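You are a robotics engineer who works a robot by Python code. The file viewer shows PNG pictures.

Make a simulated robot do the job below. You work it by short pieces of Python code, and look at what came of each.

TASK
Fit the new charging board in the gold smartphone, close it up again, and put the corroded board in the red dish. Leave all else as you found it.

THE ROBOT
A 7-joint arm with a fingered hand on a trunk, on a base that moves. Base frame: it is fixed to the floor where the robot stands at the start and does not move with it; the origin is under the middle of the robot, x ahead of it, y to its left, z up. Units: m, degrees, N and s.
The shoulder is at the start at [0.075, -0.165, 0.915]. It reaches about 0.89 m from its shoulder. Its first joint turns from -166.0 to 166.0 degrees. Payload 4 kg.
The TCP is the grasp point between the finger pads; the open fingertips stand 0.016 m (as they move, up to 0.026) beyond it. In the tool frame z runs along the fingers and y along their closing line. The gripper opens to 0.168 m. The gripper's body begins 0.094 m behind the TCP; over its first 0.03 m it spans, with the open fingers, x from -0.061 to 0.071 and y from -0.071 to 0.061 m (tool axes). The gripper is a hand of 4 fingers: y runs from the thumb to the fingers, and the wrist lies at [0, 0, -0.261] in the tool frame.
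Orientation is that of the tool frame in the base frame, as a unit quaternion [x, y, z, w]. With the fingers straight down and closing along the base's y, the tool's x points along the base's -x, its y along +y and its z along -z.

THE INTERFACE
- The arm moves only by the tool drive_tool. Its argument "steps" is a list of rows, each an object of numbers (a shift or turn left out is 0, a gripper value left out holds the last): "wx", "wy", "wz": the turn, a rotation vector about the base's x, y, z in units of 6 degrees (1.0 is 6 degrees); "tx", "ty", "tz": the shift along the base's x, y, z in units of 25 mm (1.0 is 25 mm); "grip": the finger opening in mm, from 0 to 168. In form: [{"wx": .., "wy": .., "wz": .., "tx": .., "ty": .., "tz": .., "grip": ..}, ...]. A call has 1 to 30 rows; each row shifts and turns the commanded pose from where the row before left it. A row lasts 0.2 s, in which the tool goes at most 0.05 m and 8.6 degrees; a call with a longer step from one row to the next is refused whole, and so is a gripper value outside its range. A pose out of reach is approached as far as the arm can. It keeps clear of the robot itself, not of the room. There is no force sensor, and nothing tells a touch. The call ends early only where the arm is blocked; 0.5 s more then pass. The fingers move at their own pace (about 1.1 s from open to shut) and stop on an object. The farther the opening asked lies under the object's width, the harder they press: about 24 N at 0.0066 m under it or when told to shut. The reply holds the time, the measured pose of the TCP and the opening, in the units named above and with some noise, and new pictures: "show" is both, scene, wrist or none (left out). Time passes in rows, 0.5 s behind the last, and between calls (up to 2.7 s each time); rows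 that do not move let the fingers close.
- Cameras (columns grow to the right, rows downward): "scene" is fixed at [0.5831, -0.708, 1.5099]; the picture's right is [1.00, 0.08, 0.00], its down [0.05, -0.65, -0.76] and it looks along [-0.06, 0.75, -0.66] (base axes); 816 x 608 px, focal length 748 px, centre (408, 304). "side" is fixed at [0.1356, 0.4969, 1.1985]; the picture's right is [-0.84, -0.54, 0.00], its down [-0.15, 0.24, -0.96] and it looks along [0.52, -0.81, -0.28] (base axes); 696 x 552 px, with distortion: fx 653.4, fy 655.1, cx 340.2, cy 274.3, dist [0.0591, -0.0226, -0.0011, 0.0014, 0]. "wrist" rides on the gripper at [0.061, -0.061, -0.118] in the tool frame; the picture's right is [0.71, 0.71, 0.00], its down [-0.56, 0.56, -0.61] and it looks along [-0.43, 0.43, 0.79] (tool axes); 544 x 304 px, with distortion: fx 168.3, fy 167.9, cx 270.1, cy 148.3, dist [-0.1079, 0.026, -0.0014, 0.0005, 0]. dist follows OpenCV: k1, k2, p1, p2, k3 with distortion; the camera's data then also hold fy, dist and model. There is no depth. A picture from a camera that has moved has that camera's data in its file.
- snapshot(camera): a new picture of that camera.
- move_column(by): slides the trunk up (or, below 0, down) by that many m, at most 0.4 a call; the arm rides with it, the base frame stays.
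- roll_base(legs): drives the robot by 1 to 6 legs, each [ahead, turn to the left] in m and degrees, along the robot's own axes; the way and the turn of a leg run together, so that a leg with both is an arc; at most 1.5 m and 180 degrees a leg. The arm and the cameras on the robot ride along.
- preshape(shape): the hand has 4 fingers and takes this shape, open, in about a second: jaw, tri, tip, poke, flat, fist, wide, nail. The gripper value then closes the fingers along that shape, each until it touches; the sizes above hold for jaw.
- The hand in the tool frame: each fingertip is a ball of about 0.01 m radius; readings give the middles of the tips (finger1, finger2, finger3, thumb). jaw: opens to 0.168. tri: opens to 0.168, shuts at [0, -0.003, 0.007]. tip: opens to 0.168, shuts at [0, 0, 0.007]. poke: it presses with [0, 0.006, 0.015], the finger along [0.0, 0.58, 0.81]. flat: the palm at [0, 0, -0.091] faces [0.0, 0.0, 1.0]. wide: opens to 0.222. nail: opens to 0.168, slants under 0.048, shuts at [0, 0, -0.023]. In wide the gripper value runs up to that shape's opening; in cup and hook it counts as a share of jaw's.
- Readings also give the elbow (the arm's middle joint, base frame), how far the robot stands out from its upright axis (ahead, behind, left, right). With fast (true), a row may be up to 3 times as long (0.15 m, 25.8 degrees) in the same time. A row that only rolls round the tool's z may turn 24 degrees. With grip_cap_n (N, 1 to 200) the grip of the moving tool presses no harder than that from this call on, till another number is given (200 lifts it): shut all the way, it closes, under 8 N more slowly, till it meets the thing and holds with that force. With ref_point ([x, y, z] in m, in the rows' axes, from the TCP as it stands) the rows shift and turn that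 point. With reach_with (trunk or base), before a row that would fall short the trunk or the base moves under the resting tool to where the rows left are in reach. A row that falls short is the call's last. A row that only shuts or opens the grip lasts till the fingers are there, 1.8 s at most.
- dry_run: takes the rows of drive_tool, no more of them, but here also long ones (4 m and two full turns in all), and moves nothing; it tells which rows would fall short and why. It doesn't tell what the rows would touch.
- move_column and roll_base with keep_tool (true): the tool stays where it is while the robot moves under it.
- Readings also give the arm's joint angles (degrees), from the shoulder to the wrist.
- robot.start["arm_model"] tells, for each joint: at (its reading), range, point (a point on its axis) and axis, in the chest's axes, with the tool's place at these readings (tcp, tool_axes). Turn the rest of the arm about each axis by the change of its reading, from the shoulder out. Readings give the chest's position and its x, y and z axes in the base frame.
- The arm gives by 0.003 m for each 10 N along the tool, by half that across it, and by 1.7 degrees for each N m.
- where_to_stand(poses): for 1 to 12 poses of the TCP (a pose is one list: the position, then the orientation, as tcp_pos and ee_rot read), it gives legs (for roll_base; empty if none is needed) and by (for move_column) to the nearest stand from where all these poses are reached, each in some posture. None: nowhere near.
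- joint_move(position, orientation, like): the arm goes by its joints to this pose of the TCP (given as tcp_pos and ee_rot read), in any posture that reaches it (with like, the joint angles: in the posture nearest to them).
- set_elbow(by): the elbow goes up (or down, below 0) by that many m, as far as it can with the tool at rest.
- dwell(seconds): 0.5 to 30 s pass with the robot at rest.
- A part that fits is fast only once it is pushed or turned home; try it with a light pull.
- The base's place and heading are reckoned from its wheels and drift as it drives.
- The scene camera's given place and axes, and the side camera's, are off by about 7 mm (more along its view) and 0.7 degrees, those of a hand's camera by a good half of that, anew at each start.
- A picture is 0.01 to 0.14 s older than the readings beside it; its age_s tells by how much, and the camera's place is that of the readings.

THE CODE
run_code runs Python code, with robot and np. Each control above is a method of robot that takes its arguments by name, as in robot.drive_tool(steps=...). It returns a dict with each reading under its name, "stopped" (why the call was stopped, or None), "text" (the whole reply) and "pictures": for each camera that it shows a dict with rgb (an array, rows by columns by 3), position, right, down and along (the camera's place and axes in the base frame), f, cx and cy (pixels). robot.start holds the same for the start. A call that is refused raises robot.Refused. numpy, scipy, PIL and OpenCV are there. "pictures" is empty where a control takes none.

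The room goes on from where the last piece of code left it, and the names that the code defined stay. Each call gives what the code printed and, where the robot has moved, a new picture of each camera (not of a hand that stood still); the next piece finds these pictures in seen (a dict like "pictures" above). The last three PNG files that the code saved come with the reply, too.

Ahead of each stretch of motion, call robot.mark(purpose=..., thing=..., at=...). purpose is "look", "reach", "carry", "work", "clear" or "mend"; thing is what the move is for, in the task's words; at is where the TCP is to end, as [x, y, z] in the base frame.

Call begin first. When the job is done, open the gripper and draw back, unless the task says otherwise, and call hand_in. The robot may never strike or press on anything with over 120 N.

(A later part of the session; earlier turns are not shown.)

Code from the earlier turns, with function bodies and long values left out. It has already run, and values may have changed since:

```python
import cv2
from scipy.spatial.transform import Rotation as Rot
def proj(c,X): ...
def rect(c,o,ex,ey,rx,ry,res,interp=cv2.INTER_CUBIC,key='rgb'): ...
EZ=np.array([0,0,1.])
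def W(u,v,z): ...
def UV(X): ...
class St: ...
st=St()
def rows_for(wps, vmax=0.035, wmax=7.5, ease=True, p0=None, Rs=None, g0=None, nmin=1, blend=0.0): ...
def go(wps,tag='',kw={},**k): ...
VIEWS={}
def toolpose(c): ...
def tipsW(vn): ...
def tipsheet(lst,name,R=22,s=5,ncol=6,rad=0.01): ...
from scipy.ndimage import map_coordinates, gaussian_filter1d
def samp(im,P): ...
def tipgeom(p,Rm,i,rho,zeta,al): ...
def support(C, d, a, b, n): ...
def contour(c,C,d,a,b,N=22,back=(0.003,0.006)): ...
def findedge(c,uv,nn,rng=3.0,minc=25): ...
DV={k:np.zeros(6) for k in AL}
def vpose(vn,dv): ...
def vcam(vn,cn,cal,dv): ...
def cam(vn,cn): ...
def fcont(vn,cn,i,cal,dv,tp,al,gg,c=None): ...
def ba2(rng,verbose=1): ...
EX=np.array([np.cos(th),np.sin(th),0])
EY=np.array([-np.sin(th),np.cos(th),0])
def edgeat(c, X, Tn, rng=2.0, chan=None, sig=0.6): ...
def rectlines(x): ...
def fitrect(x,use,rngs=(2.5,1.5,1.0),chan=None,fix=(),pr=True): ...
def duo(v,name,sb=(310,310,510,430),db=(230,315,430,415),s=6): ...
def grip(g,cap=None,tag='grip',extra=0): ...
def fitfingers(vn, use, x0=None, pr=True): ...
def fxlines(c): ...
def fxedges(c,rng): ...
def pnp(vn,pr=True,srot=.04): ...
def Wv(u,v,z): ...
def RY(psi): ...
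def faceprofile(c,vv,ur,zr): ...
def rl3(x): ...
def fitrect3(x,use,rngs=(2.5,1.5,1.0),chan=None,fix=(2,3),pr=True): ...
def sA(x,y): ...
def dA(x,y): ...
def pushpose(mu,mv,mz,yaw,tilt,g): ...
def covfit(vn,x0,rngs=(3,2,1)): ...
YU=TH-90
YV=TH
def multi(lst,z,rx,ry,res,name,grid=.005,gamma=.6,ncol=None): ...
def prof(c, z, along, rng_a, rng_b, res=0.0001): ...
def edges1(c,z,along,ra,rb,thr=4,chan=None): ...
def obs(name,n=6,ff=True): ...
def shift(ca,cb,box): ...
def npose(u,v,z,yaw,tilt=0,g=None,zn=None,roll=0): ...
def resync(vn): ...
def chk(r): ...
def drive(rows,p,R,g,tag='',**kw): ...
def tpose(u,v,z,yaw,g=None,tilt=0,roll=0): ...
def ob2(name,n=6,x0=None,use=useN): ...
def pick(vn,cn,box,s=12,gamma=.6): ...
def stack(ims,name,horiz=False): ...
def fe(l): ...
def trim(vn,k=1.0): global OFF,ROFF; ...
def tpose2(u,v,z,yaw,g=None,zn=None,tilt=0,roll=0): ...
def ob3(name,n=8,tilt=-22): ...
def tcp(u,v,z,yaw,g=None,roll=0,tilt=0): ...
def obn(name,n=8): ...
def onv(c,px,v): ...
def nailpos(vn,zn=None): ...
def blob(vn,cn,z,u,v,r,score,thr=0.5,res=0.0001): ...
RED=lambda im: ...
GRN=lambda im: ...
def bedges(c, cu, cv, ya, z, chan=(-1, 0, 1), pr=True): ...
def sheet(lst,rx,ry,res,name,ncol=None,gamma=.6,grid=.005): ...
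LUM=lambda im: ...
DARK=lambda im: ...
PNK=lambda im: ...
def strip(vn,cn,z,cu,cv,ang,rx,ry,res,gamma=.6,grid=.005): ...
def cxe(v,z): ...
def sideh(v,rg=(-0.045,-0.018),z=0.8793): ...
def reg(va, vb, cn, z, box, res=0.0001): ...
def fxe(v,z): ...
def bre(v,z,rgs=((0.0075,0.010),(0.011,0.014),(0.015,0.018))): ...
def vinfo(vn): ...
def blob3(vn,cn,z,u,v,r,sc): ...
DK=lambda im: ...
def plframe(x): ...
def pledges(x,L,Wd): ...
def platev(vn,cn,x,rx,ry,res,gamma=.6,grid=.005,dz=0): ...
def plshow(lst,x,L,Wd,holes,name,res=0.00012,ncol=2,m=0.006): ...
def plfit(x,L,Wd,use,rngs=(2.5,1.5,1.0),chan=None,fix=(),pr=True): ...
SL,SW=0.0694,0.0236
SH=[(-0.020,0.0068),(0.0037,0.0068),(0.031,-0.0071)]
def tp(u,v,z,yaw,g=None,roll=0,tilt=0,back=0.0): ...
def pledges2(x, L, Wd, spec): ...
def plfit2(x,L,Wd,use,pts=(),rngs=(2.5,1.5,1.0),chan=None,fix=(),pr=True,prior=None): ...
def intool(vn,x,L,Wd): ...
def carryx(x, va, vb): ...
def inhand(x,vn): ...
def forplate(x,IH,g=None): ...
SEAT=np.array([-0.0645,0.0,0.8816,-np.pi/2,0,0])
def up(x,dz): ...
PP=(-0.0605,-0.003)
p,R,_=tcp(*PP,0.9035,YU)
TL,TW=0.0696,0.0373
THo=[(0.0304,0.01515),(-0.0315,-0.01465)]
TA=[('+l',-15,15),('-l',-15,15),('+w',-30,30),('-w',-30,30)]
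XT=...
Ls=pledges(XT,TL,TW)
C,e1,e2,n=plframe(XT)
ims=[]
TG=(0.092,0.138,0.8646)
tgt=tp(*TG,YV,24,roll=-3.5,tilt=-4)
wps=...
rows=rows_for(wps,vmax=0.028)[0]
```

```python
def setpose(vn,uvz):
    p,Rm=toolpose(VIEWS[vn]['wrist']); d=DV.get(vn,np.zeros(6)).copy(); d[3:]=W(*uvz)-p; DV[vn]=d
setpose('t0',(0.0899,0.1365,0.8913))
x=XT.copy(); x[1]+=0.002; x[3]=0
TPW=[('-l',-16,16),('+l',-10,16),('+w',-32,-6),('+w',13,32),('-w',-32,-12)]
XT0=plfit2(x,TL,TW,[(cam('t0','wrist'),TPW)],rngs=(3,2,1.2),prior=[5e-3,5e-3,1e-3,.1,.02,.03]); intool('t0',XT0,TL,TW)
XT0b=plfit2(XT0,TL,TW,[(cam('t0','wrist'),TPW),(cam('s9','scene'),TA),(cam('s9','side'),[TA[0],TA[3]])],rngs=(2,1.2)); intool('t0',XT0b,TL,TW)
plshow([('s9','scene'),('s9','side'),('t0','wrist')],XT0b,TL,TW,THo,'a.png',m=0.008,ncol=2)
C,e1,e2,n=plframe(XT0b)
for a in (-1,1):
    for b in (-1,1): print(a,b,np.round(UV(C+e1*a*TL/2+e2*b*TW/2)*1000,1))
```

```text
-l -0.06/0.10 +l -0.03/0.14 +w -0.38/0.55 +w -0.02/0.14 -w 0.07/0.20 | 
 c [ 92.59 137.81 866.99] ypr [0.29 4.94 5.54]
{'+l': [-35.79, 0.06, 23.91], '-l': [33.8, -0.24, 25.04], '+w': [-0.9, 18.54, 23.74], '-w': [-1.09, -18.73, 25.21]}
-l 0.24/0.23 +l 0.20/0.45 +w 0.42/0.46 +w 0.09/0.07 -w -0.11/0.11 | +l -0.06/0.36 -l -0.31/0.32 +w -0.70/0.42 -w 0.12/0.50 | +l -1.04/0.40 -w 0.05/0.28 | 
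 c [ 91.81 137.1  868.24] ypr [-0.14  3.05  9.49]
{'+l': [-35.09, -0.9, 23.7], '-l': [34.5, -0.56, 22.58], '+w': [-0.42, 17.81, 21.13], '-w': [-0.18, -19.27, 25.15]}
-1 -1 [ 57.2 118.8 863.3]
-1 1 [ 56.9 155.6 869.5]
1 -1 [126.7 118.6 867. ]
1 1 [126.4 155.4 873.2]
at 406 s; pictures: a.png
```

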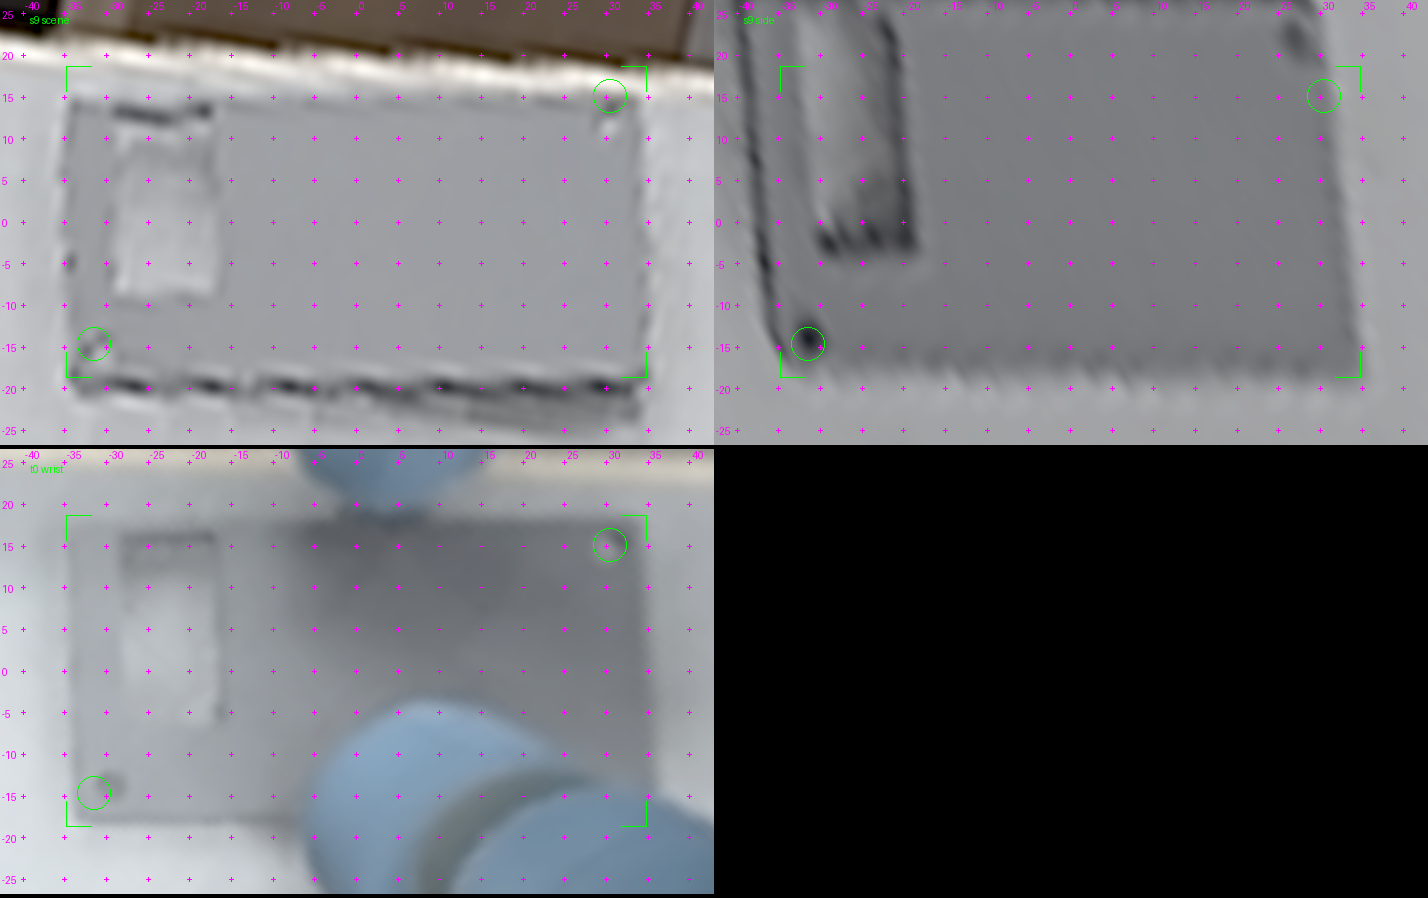

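```python
zt=st.R.apply([0,0,1.]); 
R2=st.R*Rot.from_euler('x',-0.7,degrees=True)
go([(st.p+zt*0.0088+EX*0.0005-EY*0.0002,R2,27)],'down',vmax=0.004)
ob3('t1',tilt=-35); vinfo('t1'); a=UV(np.array(st.last['tcp_pos'])); b=UV(vpose('t1',DV['t1'])[0]); setpose('t1',0.7*a+0.3*b)
XT1=plfit2(XT0,TL,TW,[(cam('t1','wrist'),TPW)],rngs=(3,2,1.2),prior=[5e-3,5e-3,1e-3,.1,.02,.03]); intool('t1',XT1,TL,TW)
plshow([('t1','side'),('t1','wrist')],XT1,TL,TW,THo,'a.png',m=0.008,ncol=2)
def sidecrop(vns,P,name,hw=50,hh=28,f=7,cn='side'):
    ims=[]
    for vn in vns:
        c=cam(vn,cn); ctr=proj(c,P[None])[0].astype(int)
        im=VIEWS[vn][cn]['f32'][ctr[1]-hh:ctr[1]+hh,ctr[0]-hw:ctr[0]+hw]
        ims.append(cv2.resize((255*(im/255.)**.6).astype(np.uint8),None,fx=f,fy=f,interpolation=cv2.INTER_CUBIC))
    while len(ims)%2: ims.append(ims[0]*0)
    stack([np.hstack(ims[i:i+2]) for i in range(0,len(ims),2)],name)
sidecrop(['top5','t1'],W(0.092,0.138,0.870),'b.png')
```

```text
down t 406.9 stop None uvz [ 90.9 135.6 881.9] err [-0.52 -0.93 -0.53] rot [-0.32 -0.33 -0.27] open 0.0255
   tips [[123.9, 0.2, -11.7], [0.9, 22.2, 6.3], [-123.7, 0.4, -12.0], [-0.1, -23.0, 7.0]]
   j [2.1, -6.5, 9.4, 109.3, -8.1, 57.5, -91.4]
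t1 n [('+u', 14)] rms 0.08 dv [ 0.    0.   -0.01] [-0.8 -0.2 -0.5] sd [0.47 0.79 0.67] 
    TCP [ 89.82 137.87 882.95] -cmd [-1.58  1.39  0.52] rot [-0.27 -0.47 -0.25]
t1 1 rho 25.8 zeta 9.4 tilt -29.8 n 29 rms 0.34 read [ 0.9 22.2  6.3] C [ 90.4 164.3 875.3]
t1 3 rho 25.4 zeta 8.7 tilt -42.3 n 38 rms 0.43 read [ -0.1 -23.    7. ] C [ 90.5 113.1 872.6]
t1 cmd [ 91.4 136.5 882.4] g 27 pose [ 89.8 137.9 882.9] dv yaw 0.2 z-axis [0.072 0.067] op 0.0255 [[22.2, 6.3], [-23.0, 7.0]]
-l 0.04/0.29 +l 0.06/0.10 +w -0.26/0.72 +w -0.02/0.21 -w -0.04/0.45 | 
 c [ 92.04 137.29 867.39] ypr [0.8  3.15 3.62]
{'+l': [-35.19, 0.57, 15.56], '-l': [34.39, -0.47, 14.29], '+w': [-0.12, 18.69, 14.98], '-w': [-0.68, -18.6, 14.88]}
at 407 s; pictures: scene, wrist, side, a.png, b.png
```

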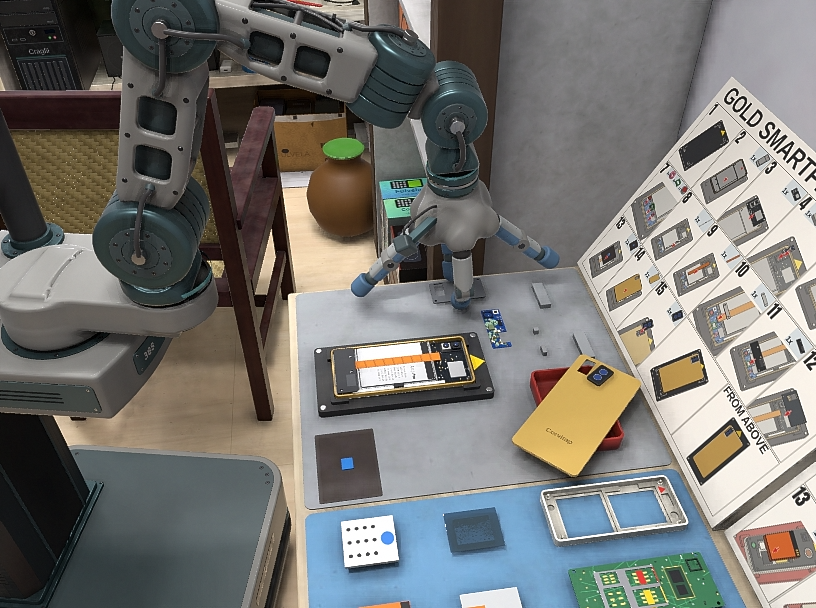

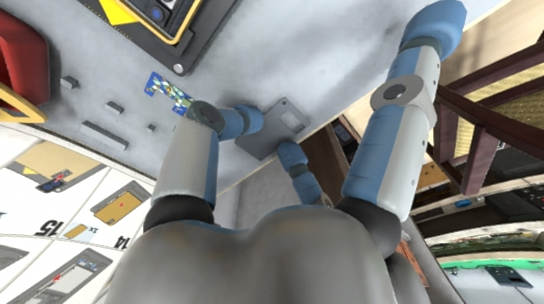

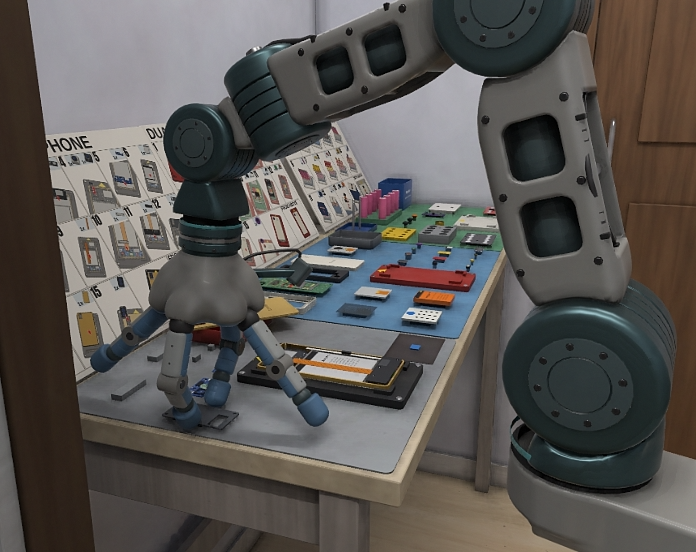

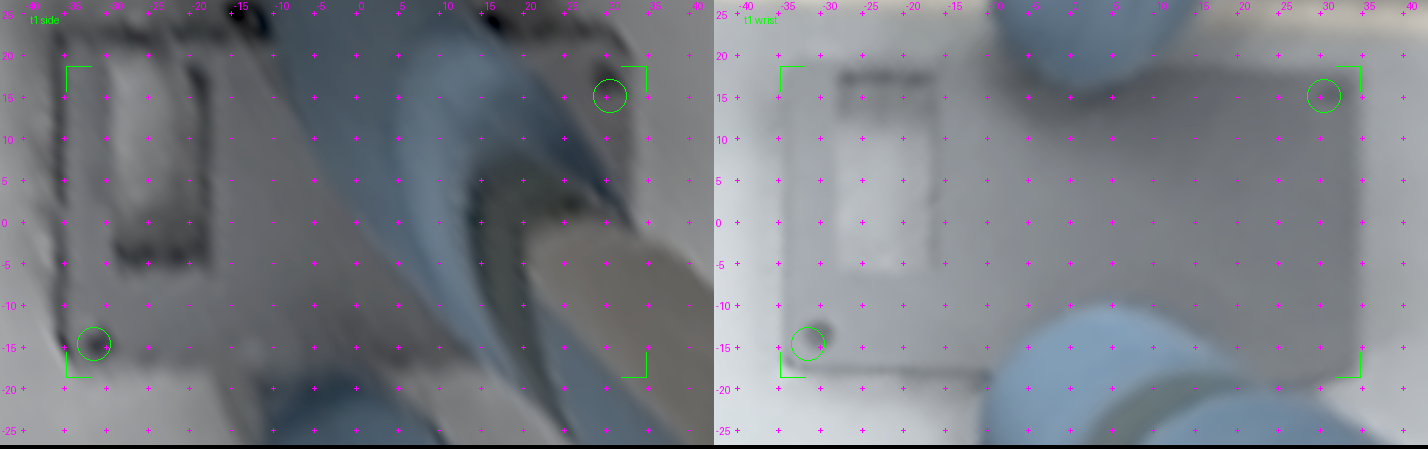

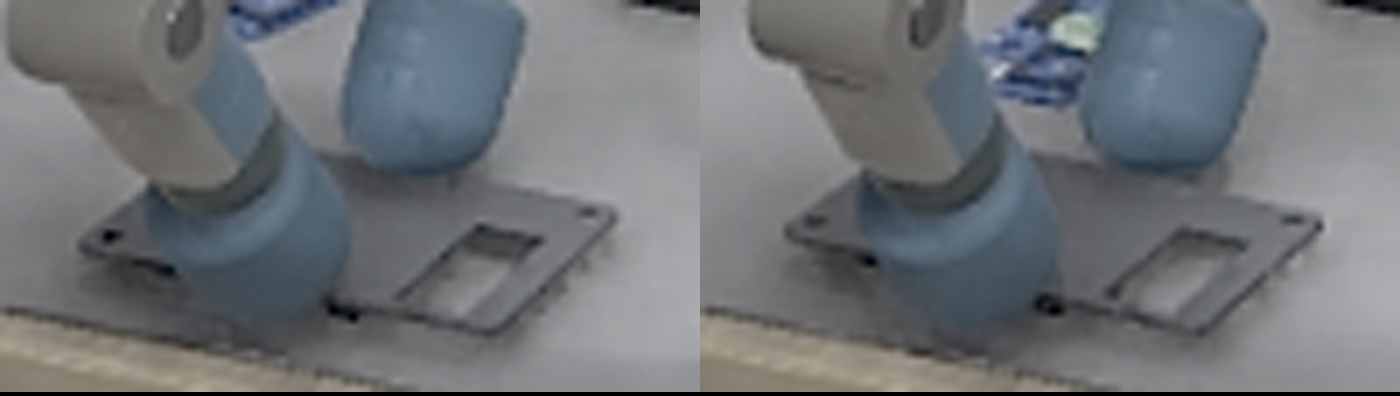

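```python
grip(0,4,extra=3)
t=np.array(st.last['fingertips']); s=(t[1,1]-t[3,1])*1000; print('sum',s)
if 29<s<40.5:
    robot.mark(purpose='carry',thing='top plate',at=[float(a) for a in W(0.05765,0,0.897)])
    go([(st.p+EZ*0.011,None,None)],'lift',vmax=0.005)
ob3('t2',tilt=-35); vinfo('t2'); a=UV(np.array(st.last['tcp_pos'])); b=UV(vpose('t2',DV['t2'])[0]); setpose('t2',0.7*a+0.3*b)
x=carryx(XT1,'t1','t2')
XT2=plfit2(x,TL,TW,[(cam('t2','wrist'),[('-l',-16,16),('+l',-10,16),('+w',-32,-10),('+w',14,32),('-w',-32,-12)])],rngs=(3,2,1.2),prior=[5e-3,5e-3,1e-3,.1,.02,.03]); intool('t2',XT2,TL,TW)
plshow([('t2','side'),('t2','wrist'),('t2','scene')],XT2,TL,TW,THo,'a.png',m=0.008,ncol=2)
sidecrop(['top4','t2'],W(0.092,0.138,0.876),'b.png')
```

```text
grip t 408.2 stop None uvz [ 91.3 136.4 883.1] err [-0.13 -0.1   0.67] rot [-0.32 -0.33 -0.27] open 0.016
   tips [[116.2, -0.4, -5.6], [-0.3, 19.6, 6.2], [-116.0, 0.2, -5.8], [0.0, -17.1, 6.6]]
   j [2.1, -6.5, 9.4, 109.1, -8.2, 57.7, -91.4]
sum 36.699999999999996
lift t 409.5 stop None uvz [ 91.  136.1 892.2] err [-0.39 -0.34 -1.23] rot [-0.32 -0.33 -0.27] open 0.0159
   tips [[108.2, 0.6, 0.0], [-0.3, 19.6, 6.2], [-113.6, -0.1, -4.4], [-0.1, -16.0, 6.9]]
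   j [2.1, -6.4, 8.6, 108.0, -8.6, 59.6, -90.9]
t2 n [('+u', 15)] rms 0.07 dv [ 0.    0.   -0.01] [-1.1 -0.3 -0.7] sd [0.45 0.79 0.69] 
    TCP [ 90.18 136.97 893.17] -cmd [-1.21  0.49 -0.26] rot [-0.29 -0.48 -0.22]
t2 1 rho 21.4 zeta 9.0 tilt -38.3 n 30 rms 0.31 read [-0.3 19.6  6.2] C [ 90.8 158.9 885.6]
t2 3 rho 19.8 zeta 7.7 tilt -29.1 n 38 rms 0.45 read [ -0.1 -16.    6.9] C [ 90.8 117.8 884.2]
t2 cmd [ 91.4 136.5 893.4] g 0 pose [ 90.2 137.  893.2] dv yaw 0.2 z-axis [0.072 0.066] op 0.0159 [[19.6, 6.2], [-16.0, 6.9]]
-l 0.02/0.34 +l 0.00/0.07 +w 0.00/0.91 +w -0.01/0.08 -w 0.00/0.33 | 
 c [ 91.82 136.77 877.49] ypr [-0.84  3.02  2.55]
{'+l': [-34.76, -1.12, 15.68], '-l': [34.82, -0.13, 14.37], '+w': [-0.23, 18.02, 15.46], '-w': [0.28, -19.27, 14.59]}
at 410 s; pictures: scene, wrist, side, a.png, b.png
```

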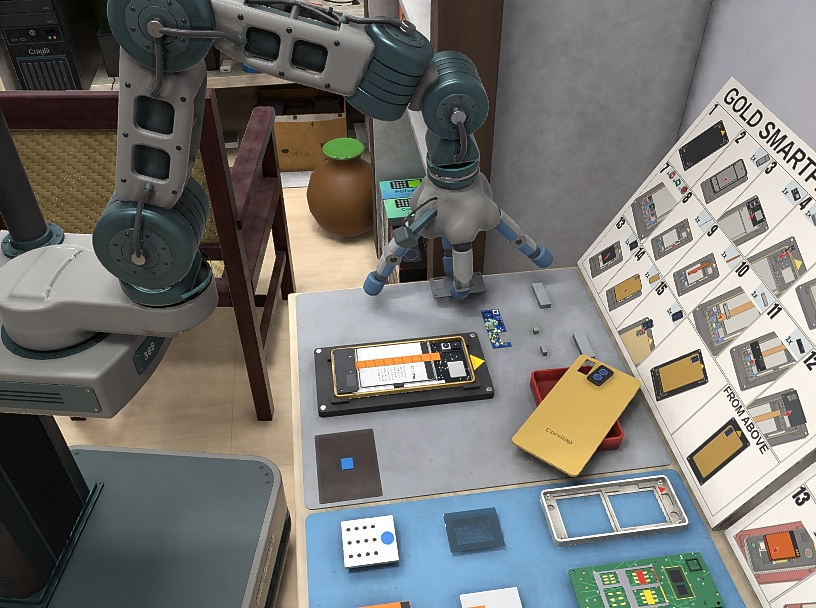

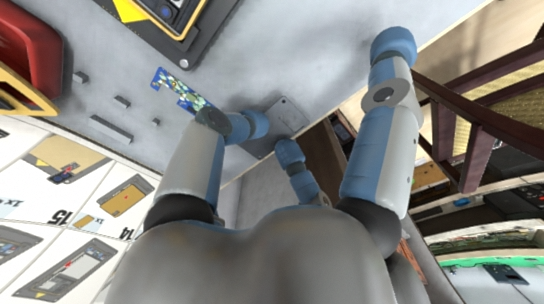

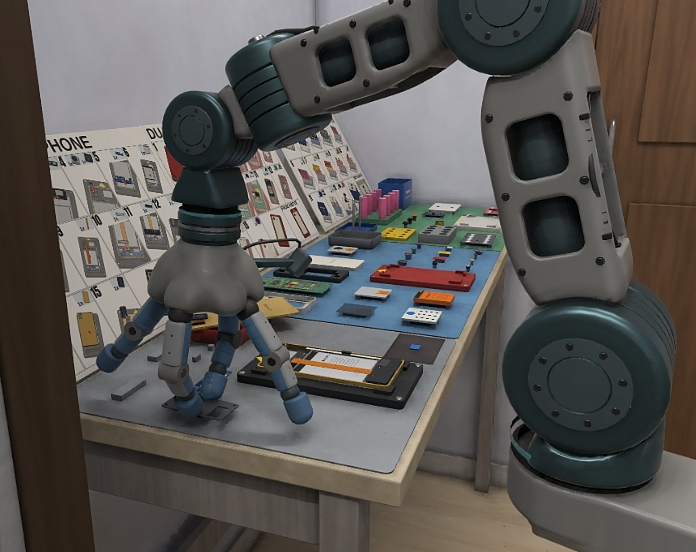

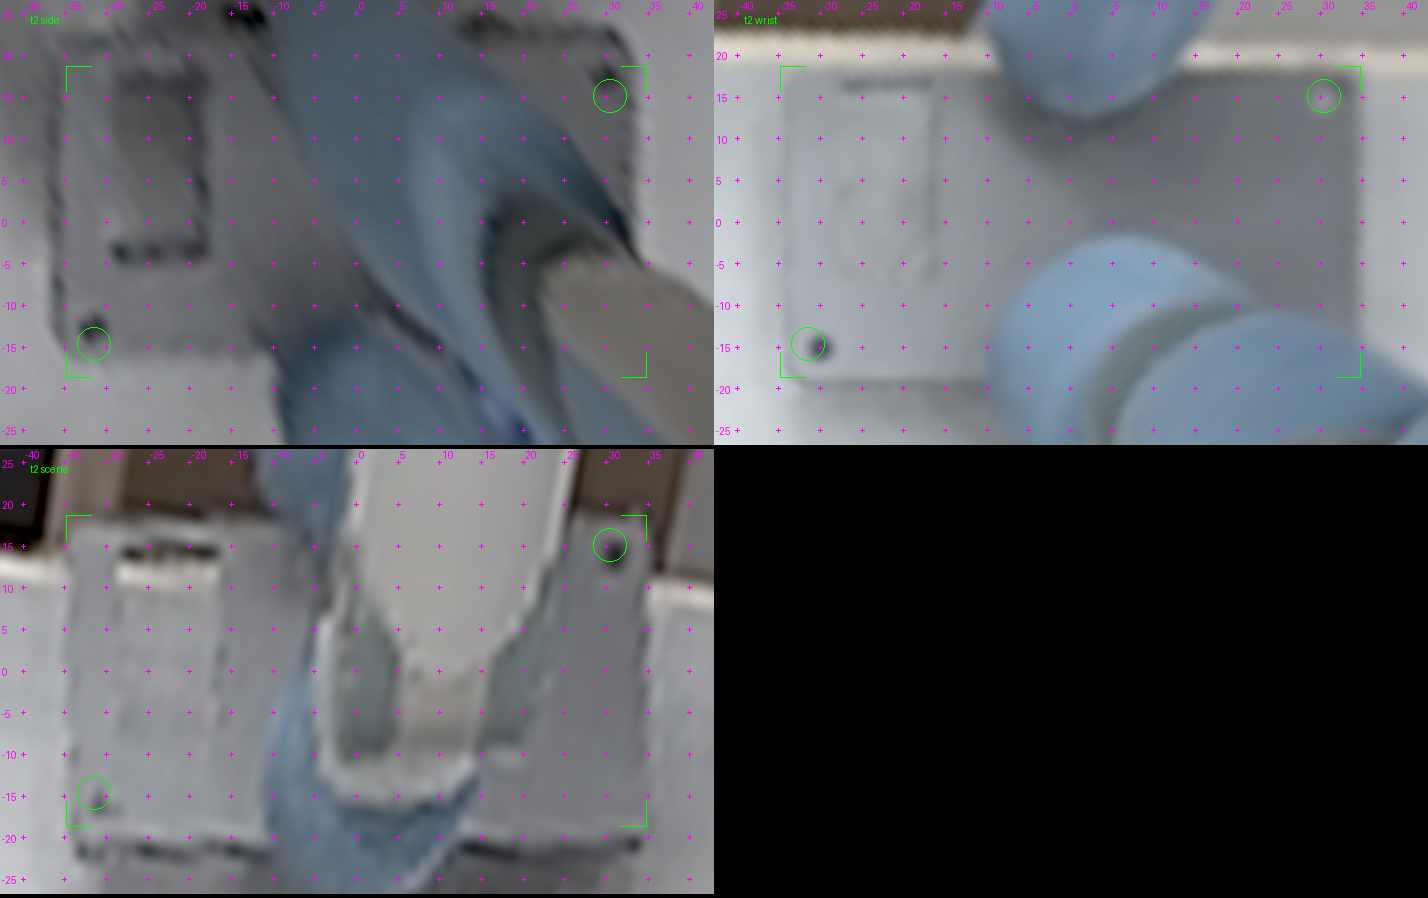

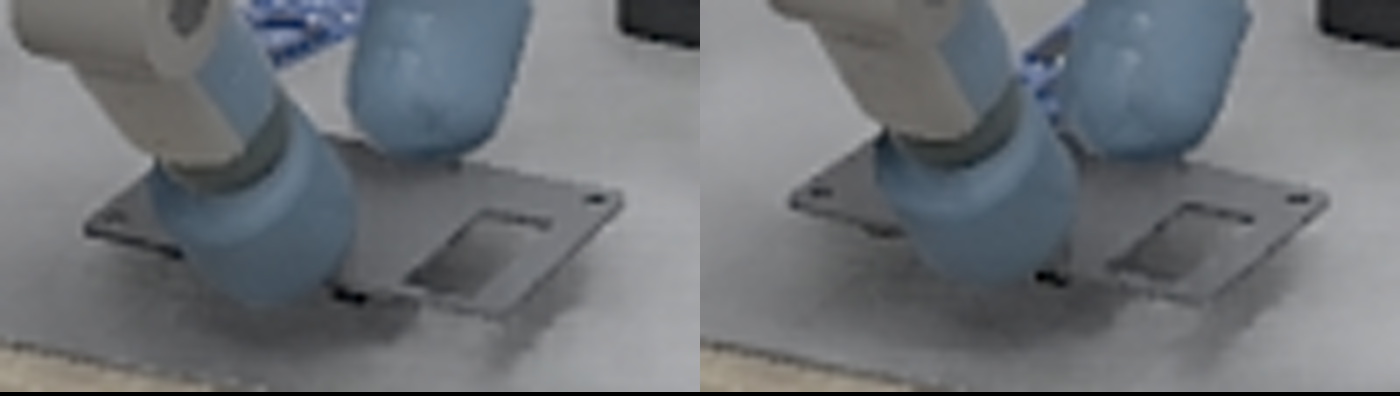

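```python
IH=inhand(XT2,'t2'); print(np.round(IH[0]*1000,2),np.round(IH[1],3))
M0=np.diag([-1.,1,-1]); IH=(np.array([0.0,-0.0004,0.0153]),(Rot.from_rotvec(0.5*Rot.from_matrix(IH[1]@M0.T).as_rotvec())).as_matrix()@M0)
TSEAT=np.array([0.05765,0.0,0.8811,-np.pi/2,0,0])
OFF=EX*0.0005+EY*0.0003+EZ*0.0008; ROFF=Rot.from_rotvec(np.radians([0.25,-0.1,0.0]))
hv=forplate(up(TSEAT,0.0085),IH); print(np.round(UV(hv[0])*1000,1))
wps=[tcp(0.088,0.122,0.910,YV-8,None,roll=-3,tilt=-3),tcp(0.064,0.028,0.915,YV-70,None),(hv[0]+EZ*0.004,hv[1],None),hv]
rows=rows_for(wps,vmax=0.018,wmax=7)[0]; print(len(rows)); print(robot.dry_run(steps=rows)['text'][:200])
go(wps,'carry',vmax=0.018,wmax=7)
ob3('t3',tilt=-35); vinfo('t3')
x=carryx(XT2,'t2','t3'); print(np.round(x[:3]*1000,2),np.degrees(x[3:]))
plshow([('top0','wrist'),('t3','wrist'),('top0','side'),('t3','side'),('park1','scene'),('t3','scene')],{'top0':TSEAT,'park1':TSEAT,'t3':np.r_[TSEAT[:2],x[2],TSEAT[3:]]},TL,TW,THo,'a.png',m=0.006,ncol=2,res=0.00011)
```

```text
[ 0.03 -0.62 15.02] [[-1.    -0.014 -0.019]
 [-0.014  1.     0.023]
 [ 0.019  0.023 -1.   ]]
[ 58.4   0.4 905.7]
16
every row is in reach
fingertips at the last pose, as now bent (base frame): [[0.558, 0.017, 0.904], [0.601, -0.084, 0.898], [0.608, -0.199, 0.91], [0.567, -0.091, 0.898]]
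carry t 413.1 stop None uvz [ 58.3   1.2 905.9] err [-0.08  0.79  0.2 ] rot [-0.51  0.06 -0.01] open 0.0159
   tips [[108.2, 0.6, 0.0], [-0.3, 19.6, 6.2], [-113.6, -0.1, -4.4], [-0.1, -16.0, 6.9]]
   j [1.5, 11.3, 10.9, 102.2, 0.9, 65.9, -26.8]
t3 n [('+u', 15), ('-u', 8), ('+v', 15), ('-v', 21)] rms 0.23 dv [ 0.01  0.   -0.02] [-1.7 -0.4 -0. ] sd [0.11 0.11 0.13] 
    TCP [ 57.31   0.83 905.23] -cmd [-1.07  0.38 -0.47] rot [-0.55  0.03  0.04]
t3 1 rho 21.9 zeta 6.9 tilt -47.2 n 22 rms 0.34 read [-0.3 19.6  6.2] C [ 79.3   0.9 898.6]
t3 3 rho 20.5 zeta 5.6 tilt -44.3 n 45 rms 0.35 read [ -0.1 -16.    6.9] C [ 36.8   0.6 899.4]
t3 cmd [ 58.4   0.4 905.7] g 0 pose [ 57.3   0.8 905.2] dv yaw -89.5 z-axis [ 0.012 -0.015] op 0.0159 [[19.6, 6.2], [-16.0, 6.9]]
[ 56.86   0.62 890.2 ] [-90.3649  -0.2342  -0.6528]
at 413 s; pictures: scene, wrist, side, a.png
```

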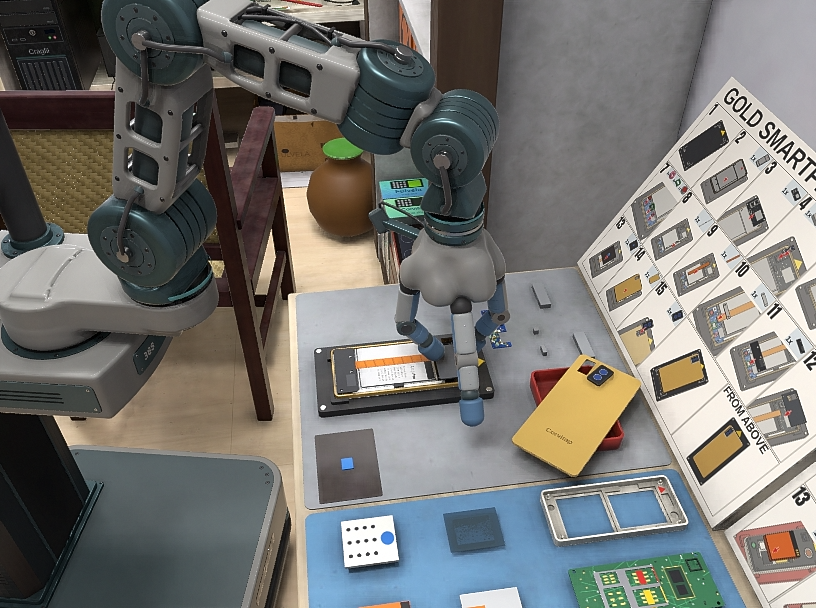

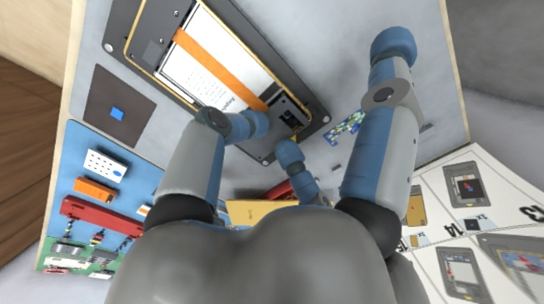

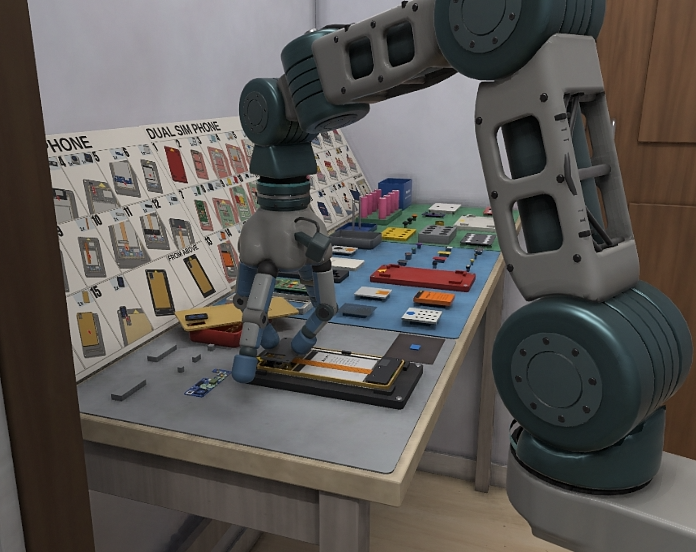

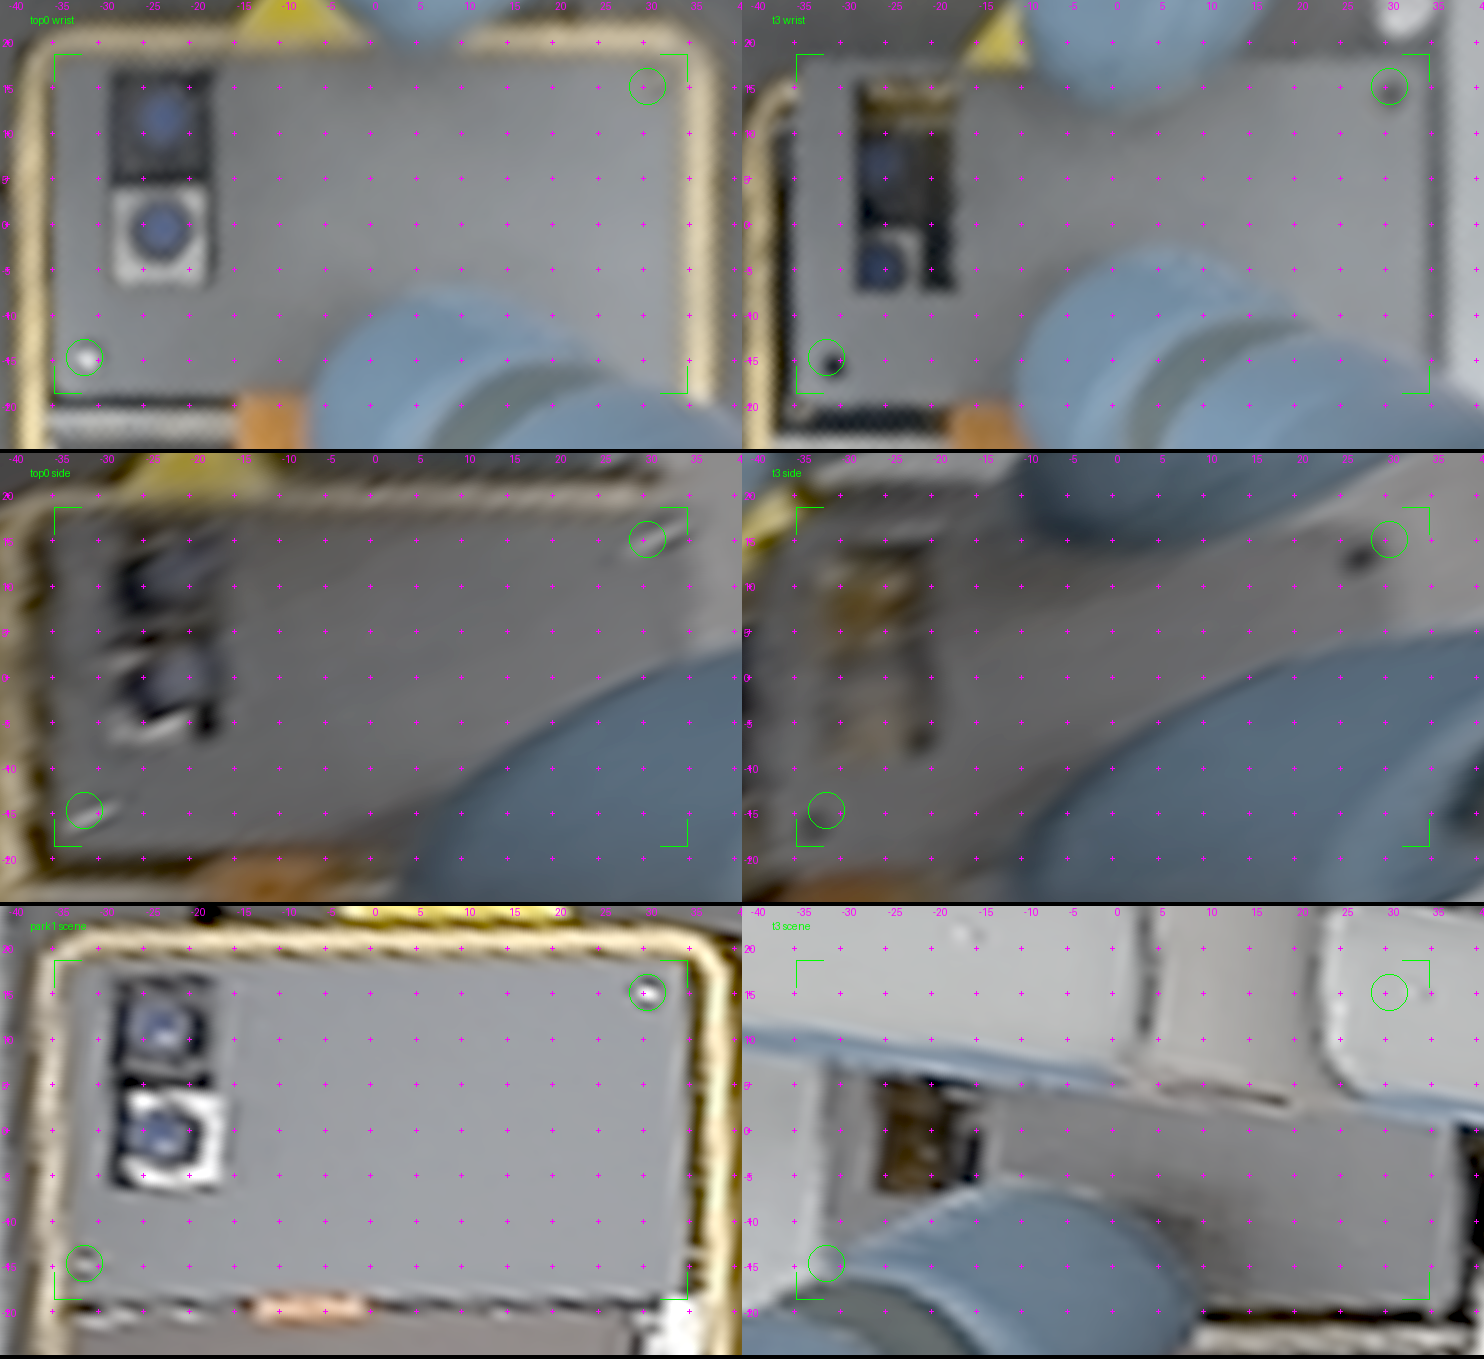

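```python
x=np.r_[TSEAT[:2],0.8887,TSEAT[3:]]
plshow([('top0','wrist'),('t3','wrist'),('top0','side'),('t3','side'),('park1','scene'),('t3','scene')],{'top0':TSEAT,'park1':TSEAT,'t3':x},TL,TW,THo,'a.png',m=0.006,ncol=2,res=0.00011)
def pl2px(vn,cn,x,a,b):
    C,e1,e2,n=plframe(x); return proj(cam(vn,cn),(C+e1*a/1000+e2*b/1000)[None])[0]
def plblob(vn,cn,x,a,b,r=2.2,sign=-1,res=0.0001):
    C,e1,e2,n=plframe(x); im=rect(cam(vn,cn),C,e1,e2,((a-r)/1e3,(a+r)/1e3),((b-r)/1e3,(b+r)/1e3),res,key='f32').astype(float).mean(2)
    s=sign*(im-np.median(im)); s=np.clip(s-0.4*s.max(),0,None); yy,xx=np.mgrid[:s.shape[0],:s.shape[1]]
    return np.round([a-r+res*1e3*(xx*s).sum()/s.sum(),b+r-res*1e3*(yy*s).sum()/s.sum()],2)
def pledge(vn,cn,x,along,ra,rb,thr=3):
    C,e1,e2,n=plframe(x); a=np.arange(ra[0],ra[1],0.2)/1e3; b=np.arange(rb[0],rb[1],0.1)/1e3
    ea,eb=(e1,e2) if along=='l' else (e2,e1)
    G=C+b[:,None,None]*eb+a[None,:,None]*ea; c=cam(vn,cn); P=samp(c['f32'],proj(c,G)).mean(1).mean(1)
    g=gaussian_filter1d(P,2,order=1)*10; A=np.abs(g)
    return [(round(float(b[i]*1000),2),int(g[i])) for i in range(2,len(b)-2) if A[i]>thr and A[i]>=A[i-1] and A[i]>A[i+1]]
print('t3 holes',plblob('t3','wrist',x,-30.5,-14.8),plblob('t3','wrist',x,31,15.3),plblob('t3','side',x,30.4,15,3.5))
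print('top0 pins',plblob('top0','wrist',TSEAT,-31.3,-14.8,sign=1),plblob('park1','scene',TSEAT,30.4,15.1,sign=1),plblob('park1','scene',TSEAT,-31.5,-14.7,sign=1))
for vn,xx in (('top0',TSEAT),('t3',x)):
    print(vn,'win l',pledge(vn,'wrist',xx,'w',(6,14),(-33,-13),6),'\n   win w',pledge(vn,'wrist',xx,'l',(-27,-19),(-10,21),6),'\n  -w',pledge(vn,'wrist',xx,'l',(-30,-17),(-23,-16),6))
```

```text
t3 holes [-30.34 -15.09] [31.64 15.09] [30.58 14.65]
top0 pins [-31.24 -14.89] [30.4  15.04] [-31.86 -14.46]
top0 win l [(-29.0, -30), (-19.2, -8), (-17.3, 27)] 
   win w [(-6.2, 40), (-4.2, -39), (2.1, 19), (4.1, -48), (5.9, 12), (9.1, 6), (15.0, -9), (17.1, 22), (19.2, 26), (20.7, -12)] 
  -w [(-22.6, 25), (-20.5, -73), (-18.8, 47)]
t3 win l [(-28.2, -33), (-16.9, 22)] 
   win w [(-6.9, -30), (-1.7, 10), (0.1, -23), (11.3, 11), (12.9, -8), (14.7, 20), (17.3, 10), (19.0, -14)] 
  -w [(-22.6, -53), (-19.4, 41)]
at 413 s; pictures: a.png
```

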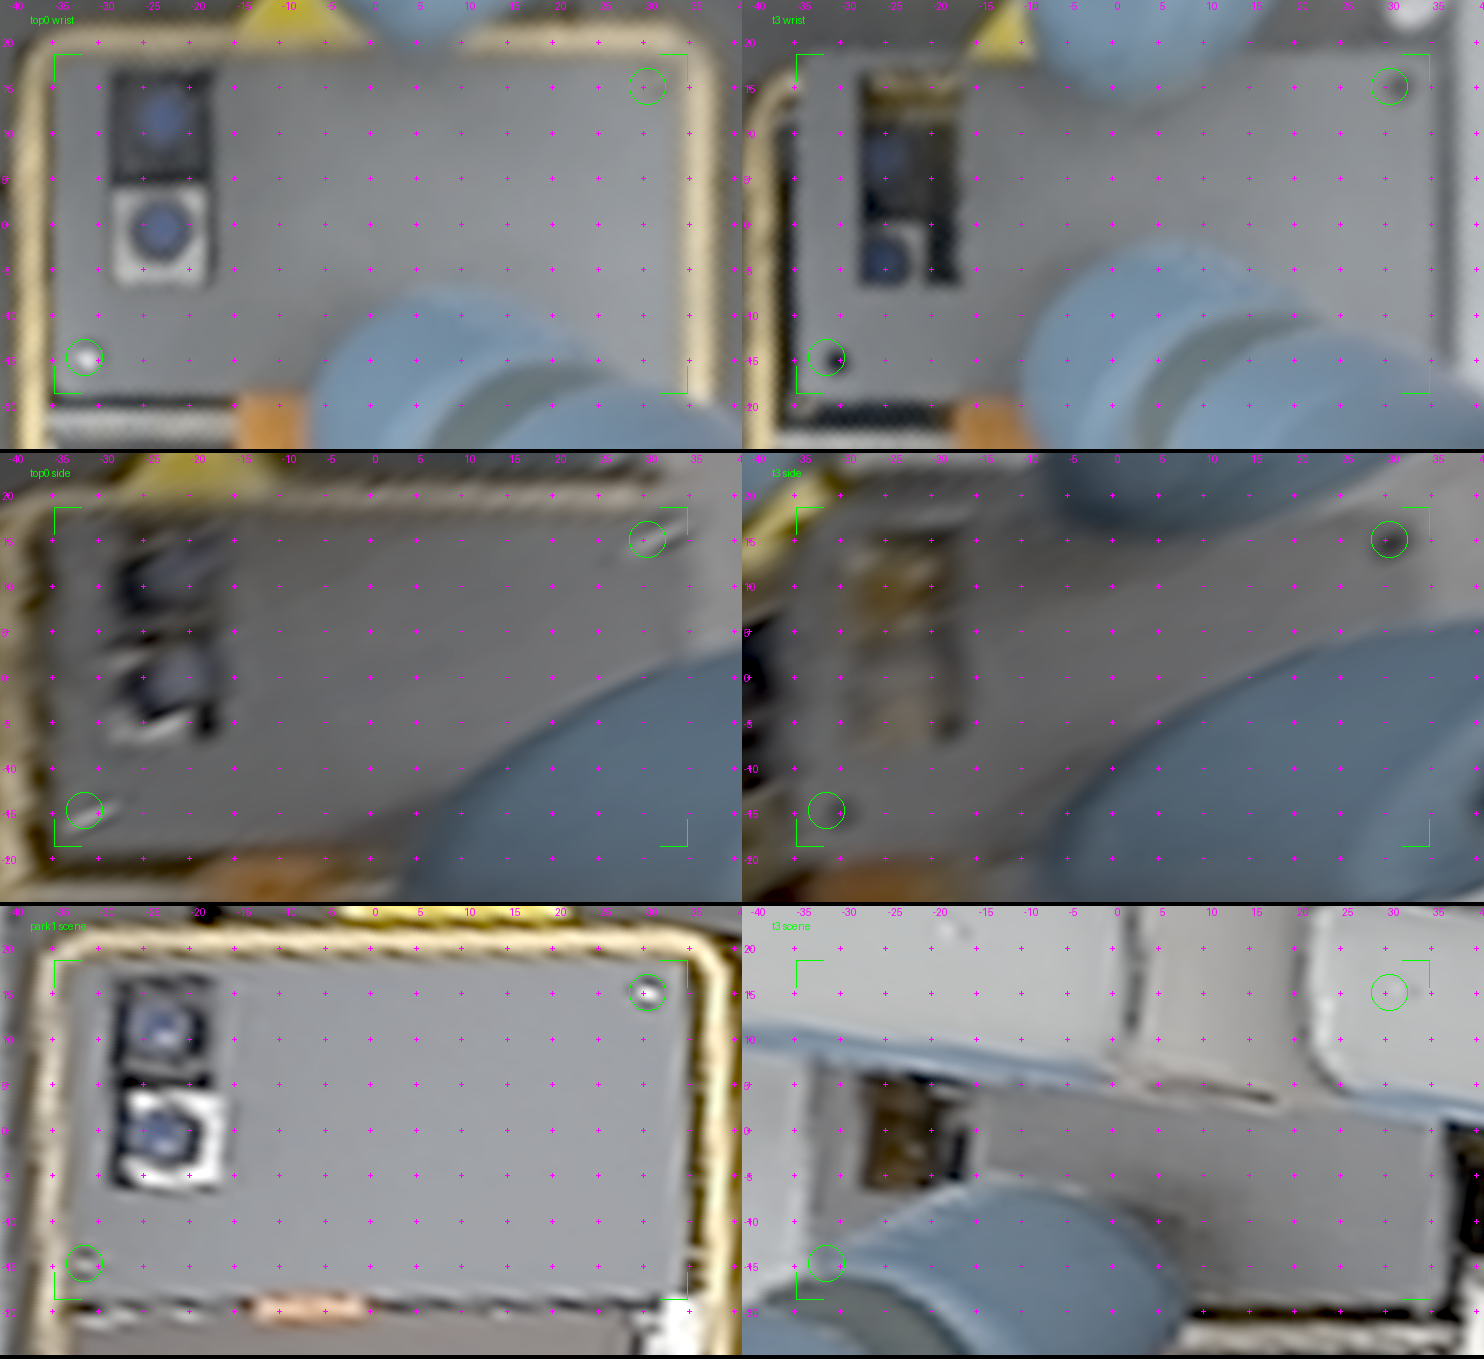

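```python
XT3=np.r_[0.05765-0.00025,-0.0009,0.8886,-np.pi/2+np.radians(0.35),0,0]
Rz=Rot.from_euler('z',-0.35,degrees=True)
go([(st.p+EY*0.0009+EX*0.0003-EZ*0.0044,Rz*st.R,None)],'down',vmax=0.002)
def tcheck(vn):
    ob3(vn,tilt=-35); vinfo(vn)
    y=carryx(XT3,'t3',vn); print(np.round(y[:3]*1000,2),np.degrees(y[3:]))
    x=np.r_[TSEAT[:2],y[2],TSEAT[3:]]
    print('holes',plblob(vn,'wrist',x,-31,-14.8),plblob(vn,'wrist',x,30.8,15.1),plblob(vn,'side',x,30.4,15,3.5))
    print('win l',pledge(vn,'wrist',x,'w',(6,14),(-33,-13),8),'\n   win w',pledge(vn,'wrist',x,'l',(-27,-19),(-10,21),8),'\n  -w',pledge(vn,'wrist',x,'l',(-30,-17),(-23,-16),8))
    plshow([('top0','wrist'),(vn,'wrist'),('top0','side'),(vn,'side'),('park1','scene'),(vn,'scene')],{'top0':TSEAT,'park1':TSEAT,vn:x},TL,TW,THo,'a.png',m=0.006,ncol=2,res=0.00011)
tcheck('t4')
```

```text
down t 414.3 stop None uvz [ 58.    1.8 899.5] err [-0.66  0.46 -1.8 ] rot [-0.51  0.06 -0.07] open 0.016
   tips [[108.2, 0.6, 0.0], [-0.3, 19.6, 6.2], [-113.6, -0.1, -4.4], [-0.1, -16.0, 6.9]]
   j [1.3, 11.4, 11.0, 103.1, 1.0, 65.0, -26.4]
t4 n [('+u', 15), ('-u', 9), ('+v', 15), ('-v', 21)] rms 0.2 dv [ 0.01 -0.   -0.02] [-0.8  0.1  0.3] sd [0.1  0.1  0.12] 
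    TCP [ 56.99   1.88 900.66] -cmd [-1.69  0.53 -0.65] rot [-0.49  0.05 -0.04]
t4 1 rho 22.5 zeta 7.2 tilt -30.9 n 21 rms 0.31 read [-0.3 19.6  6.2] C [ 79.5   1.8 893.7]
t4 3 rho 19.0 zeta 7.8 tilt -41.0 n 48 rms 0.24 read [ -0.1 -16.    6.9] C [ 38.1   1.8 892.7]
t4 cmd [ 58.7   1.3 901.3] g 0 pose [ 57.    1.9 900.7] dv yaw -90.0 z-axis [ 0.011 -0.014] op 0.016 [[19.6, 6.2], [-16.0, 6.9]]
[ 57.07   0.17 884.02] [-90.0812  -0.0608  -0.0084]
holes [-31.45 -14.05] [31.29 14.87] [30.14 13.98]
win l [(-29.1, -34), (-27.1, 10), (-19.9, -9), (-17.9, 31)] 
   win w [(-6.1, -22), (0.3, 8), (2.3, -32), (14.0, 14), (15.5, -8), (17.2, 17), (20.0, -16)] 
  -w [(-21.6, -57), (-19.5, 44)]
at 414 s; pictures: scene, wrist, side, a.png
```

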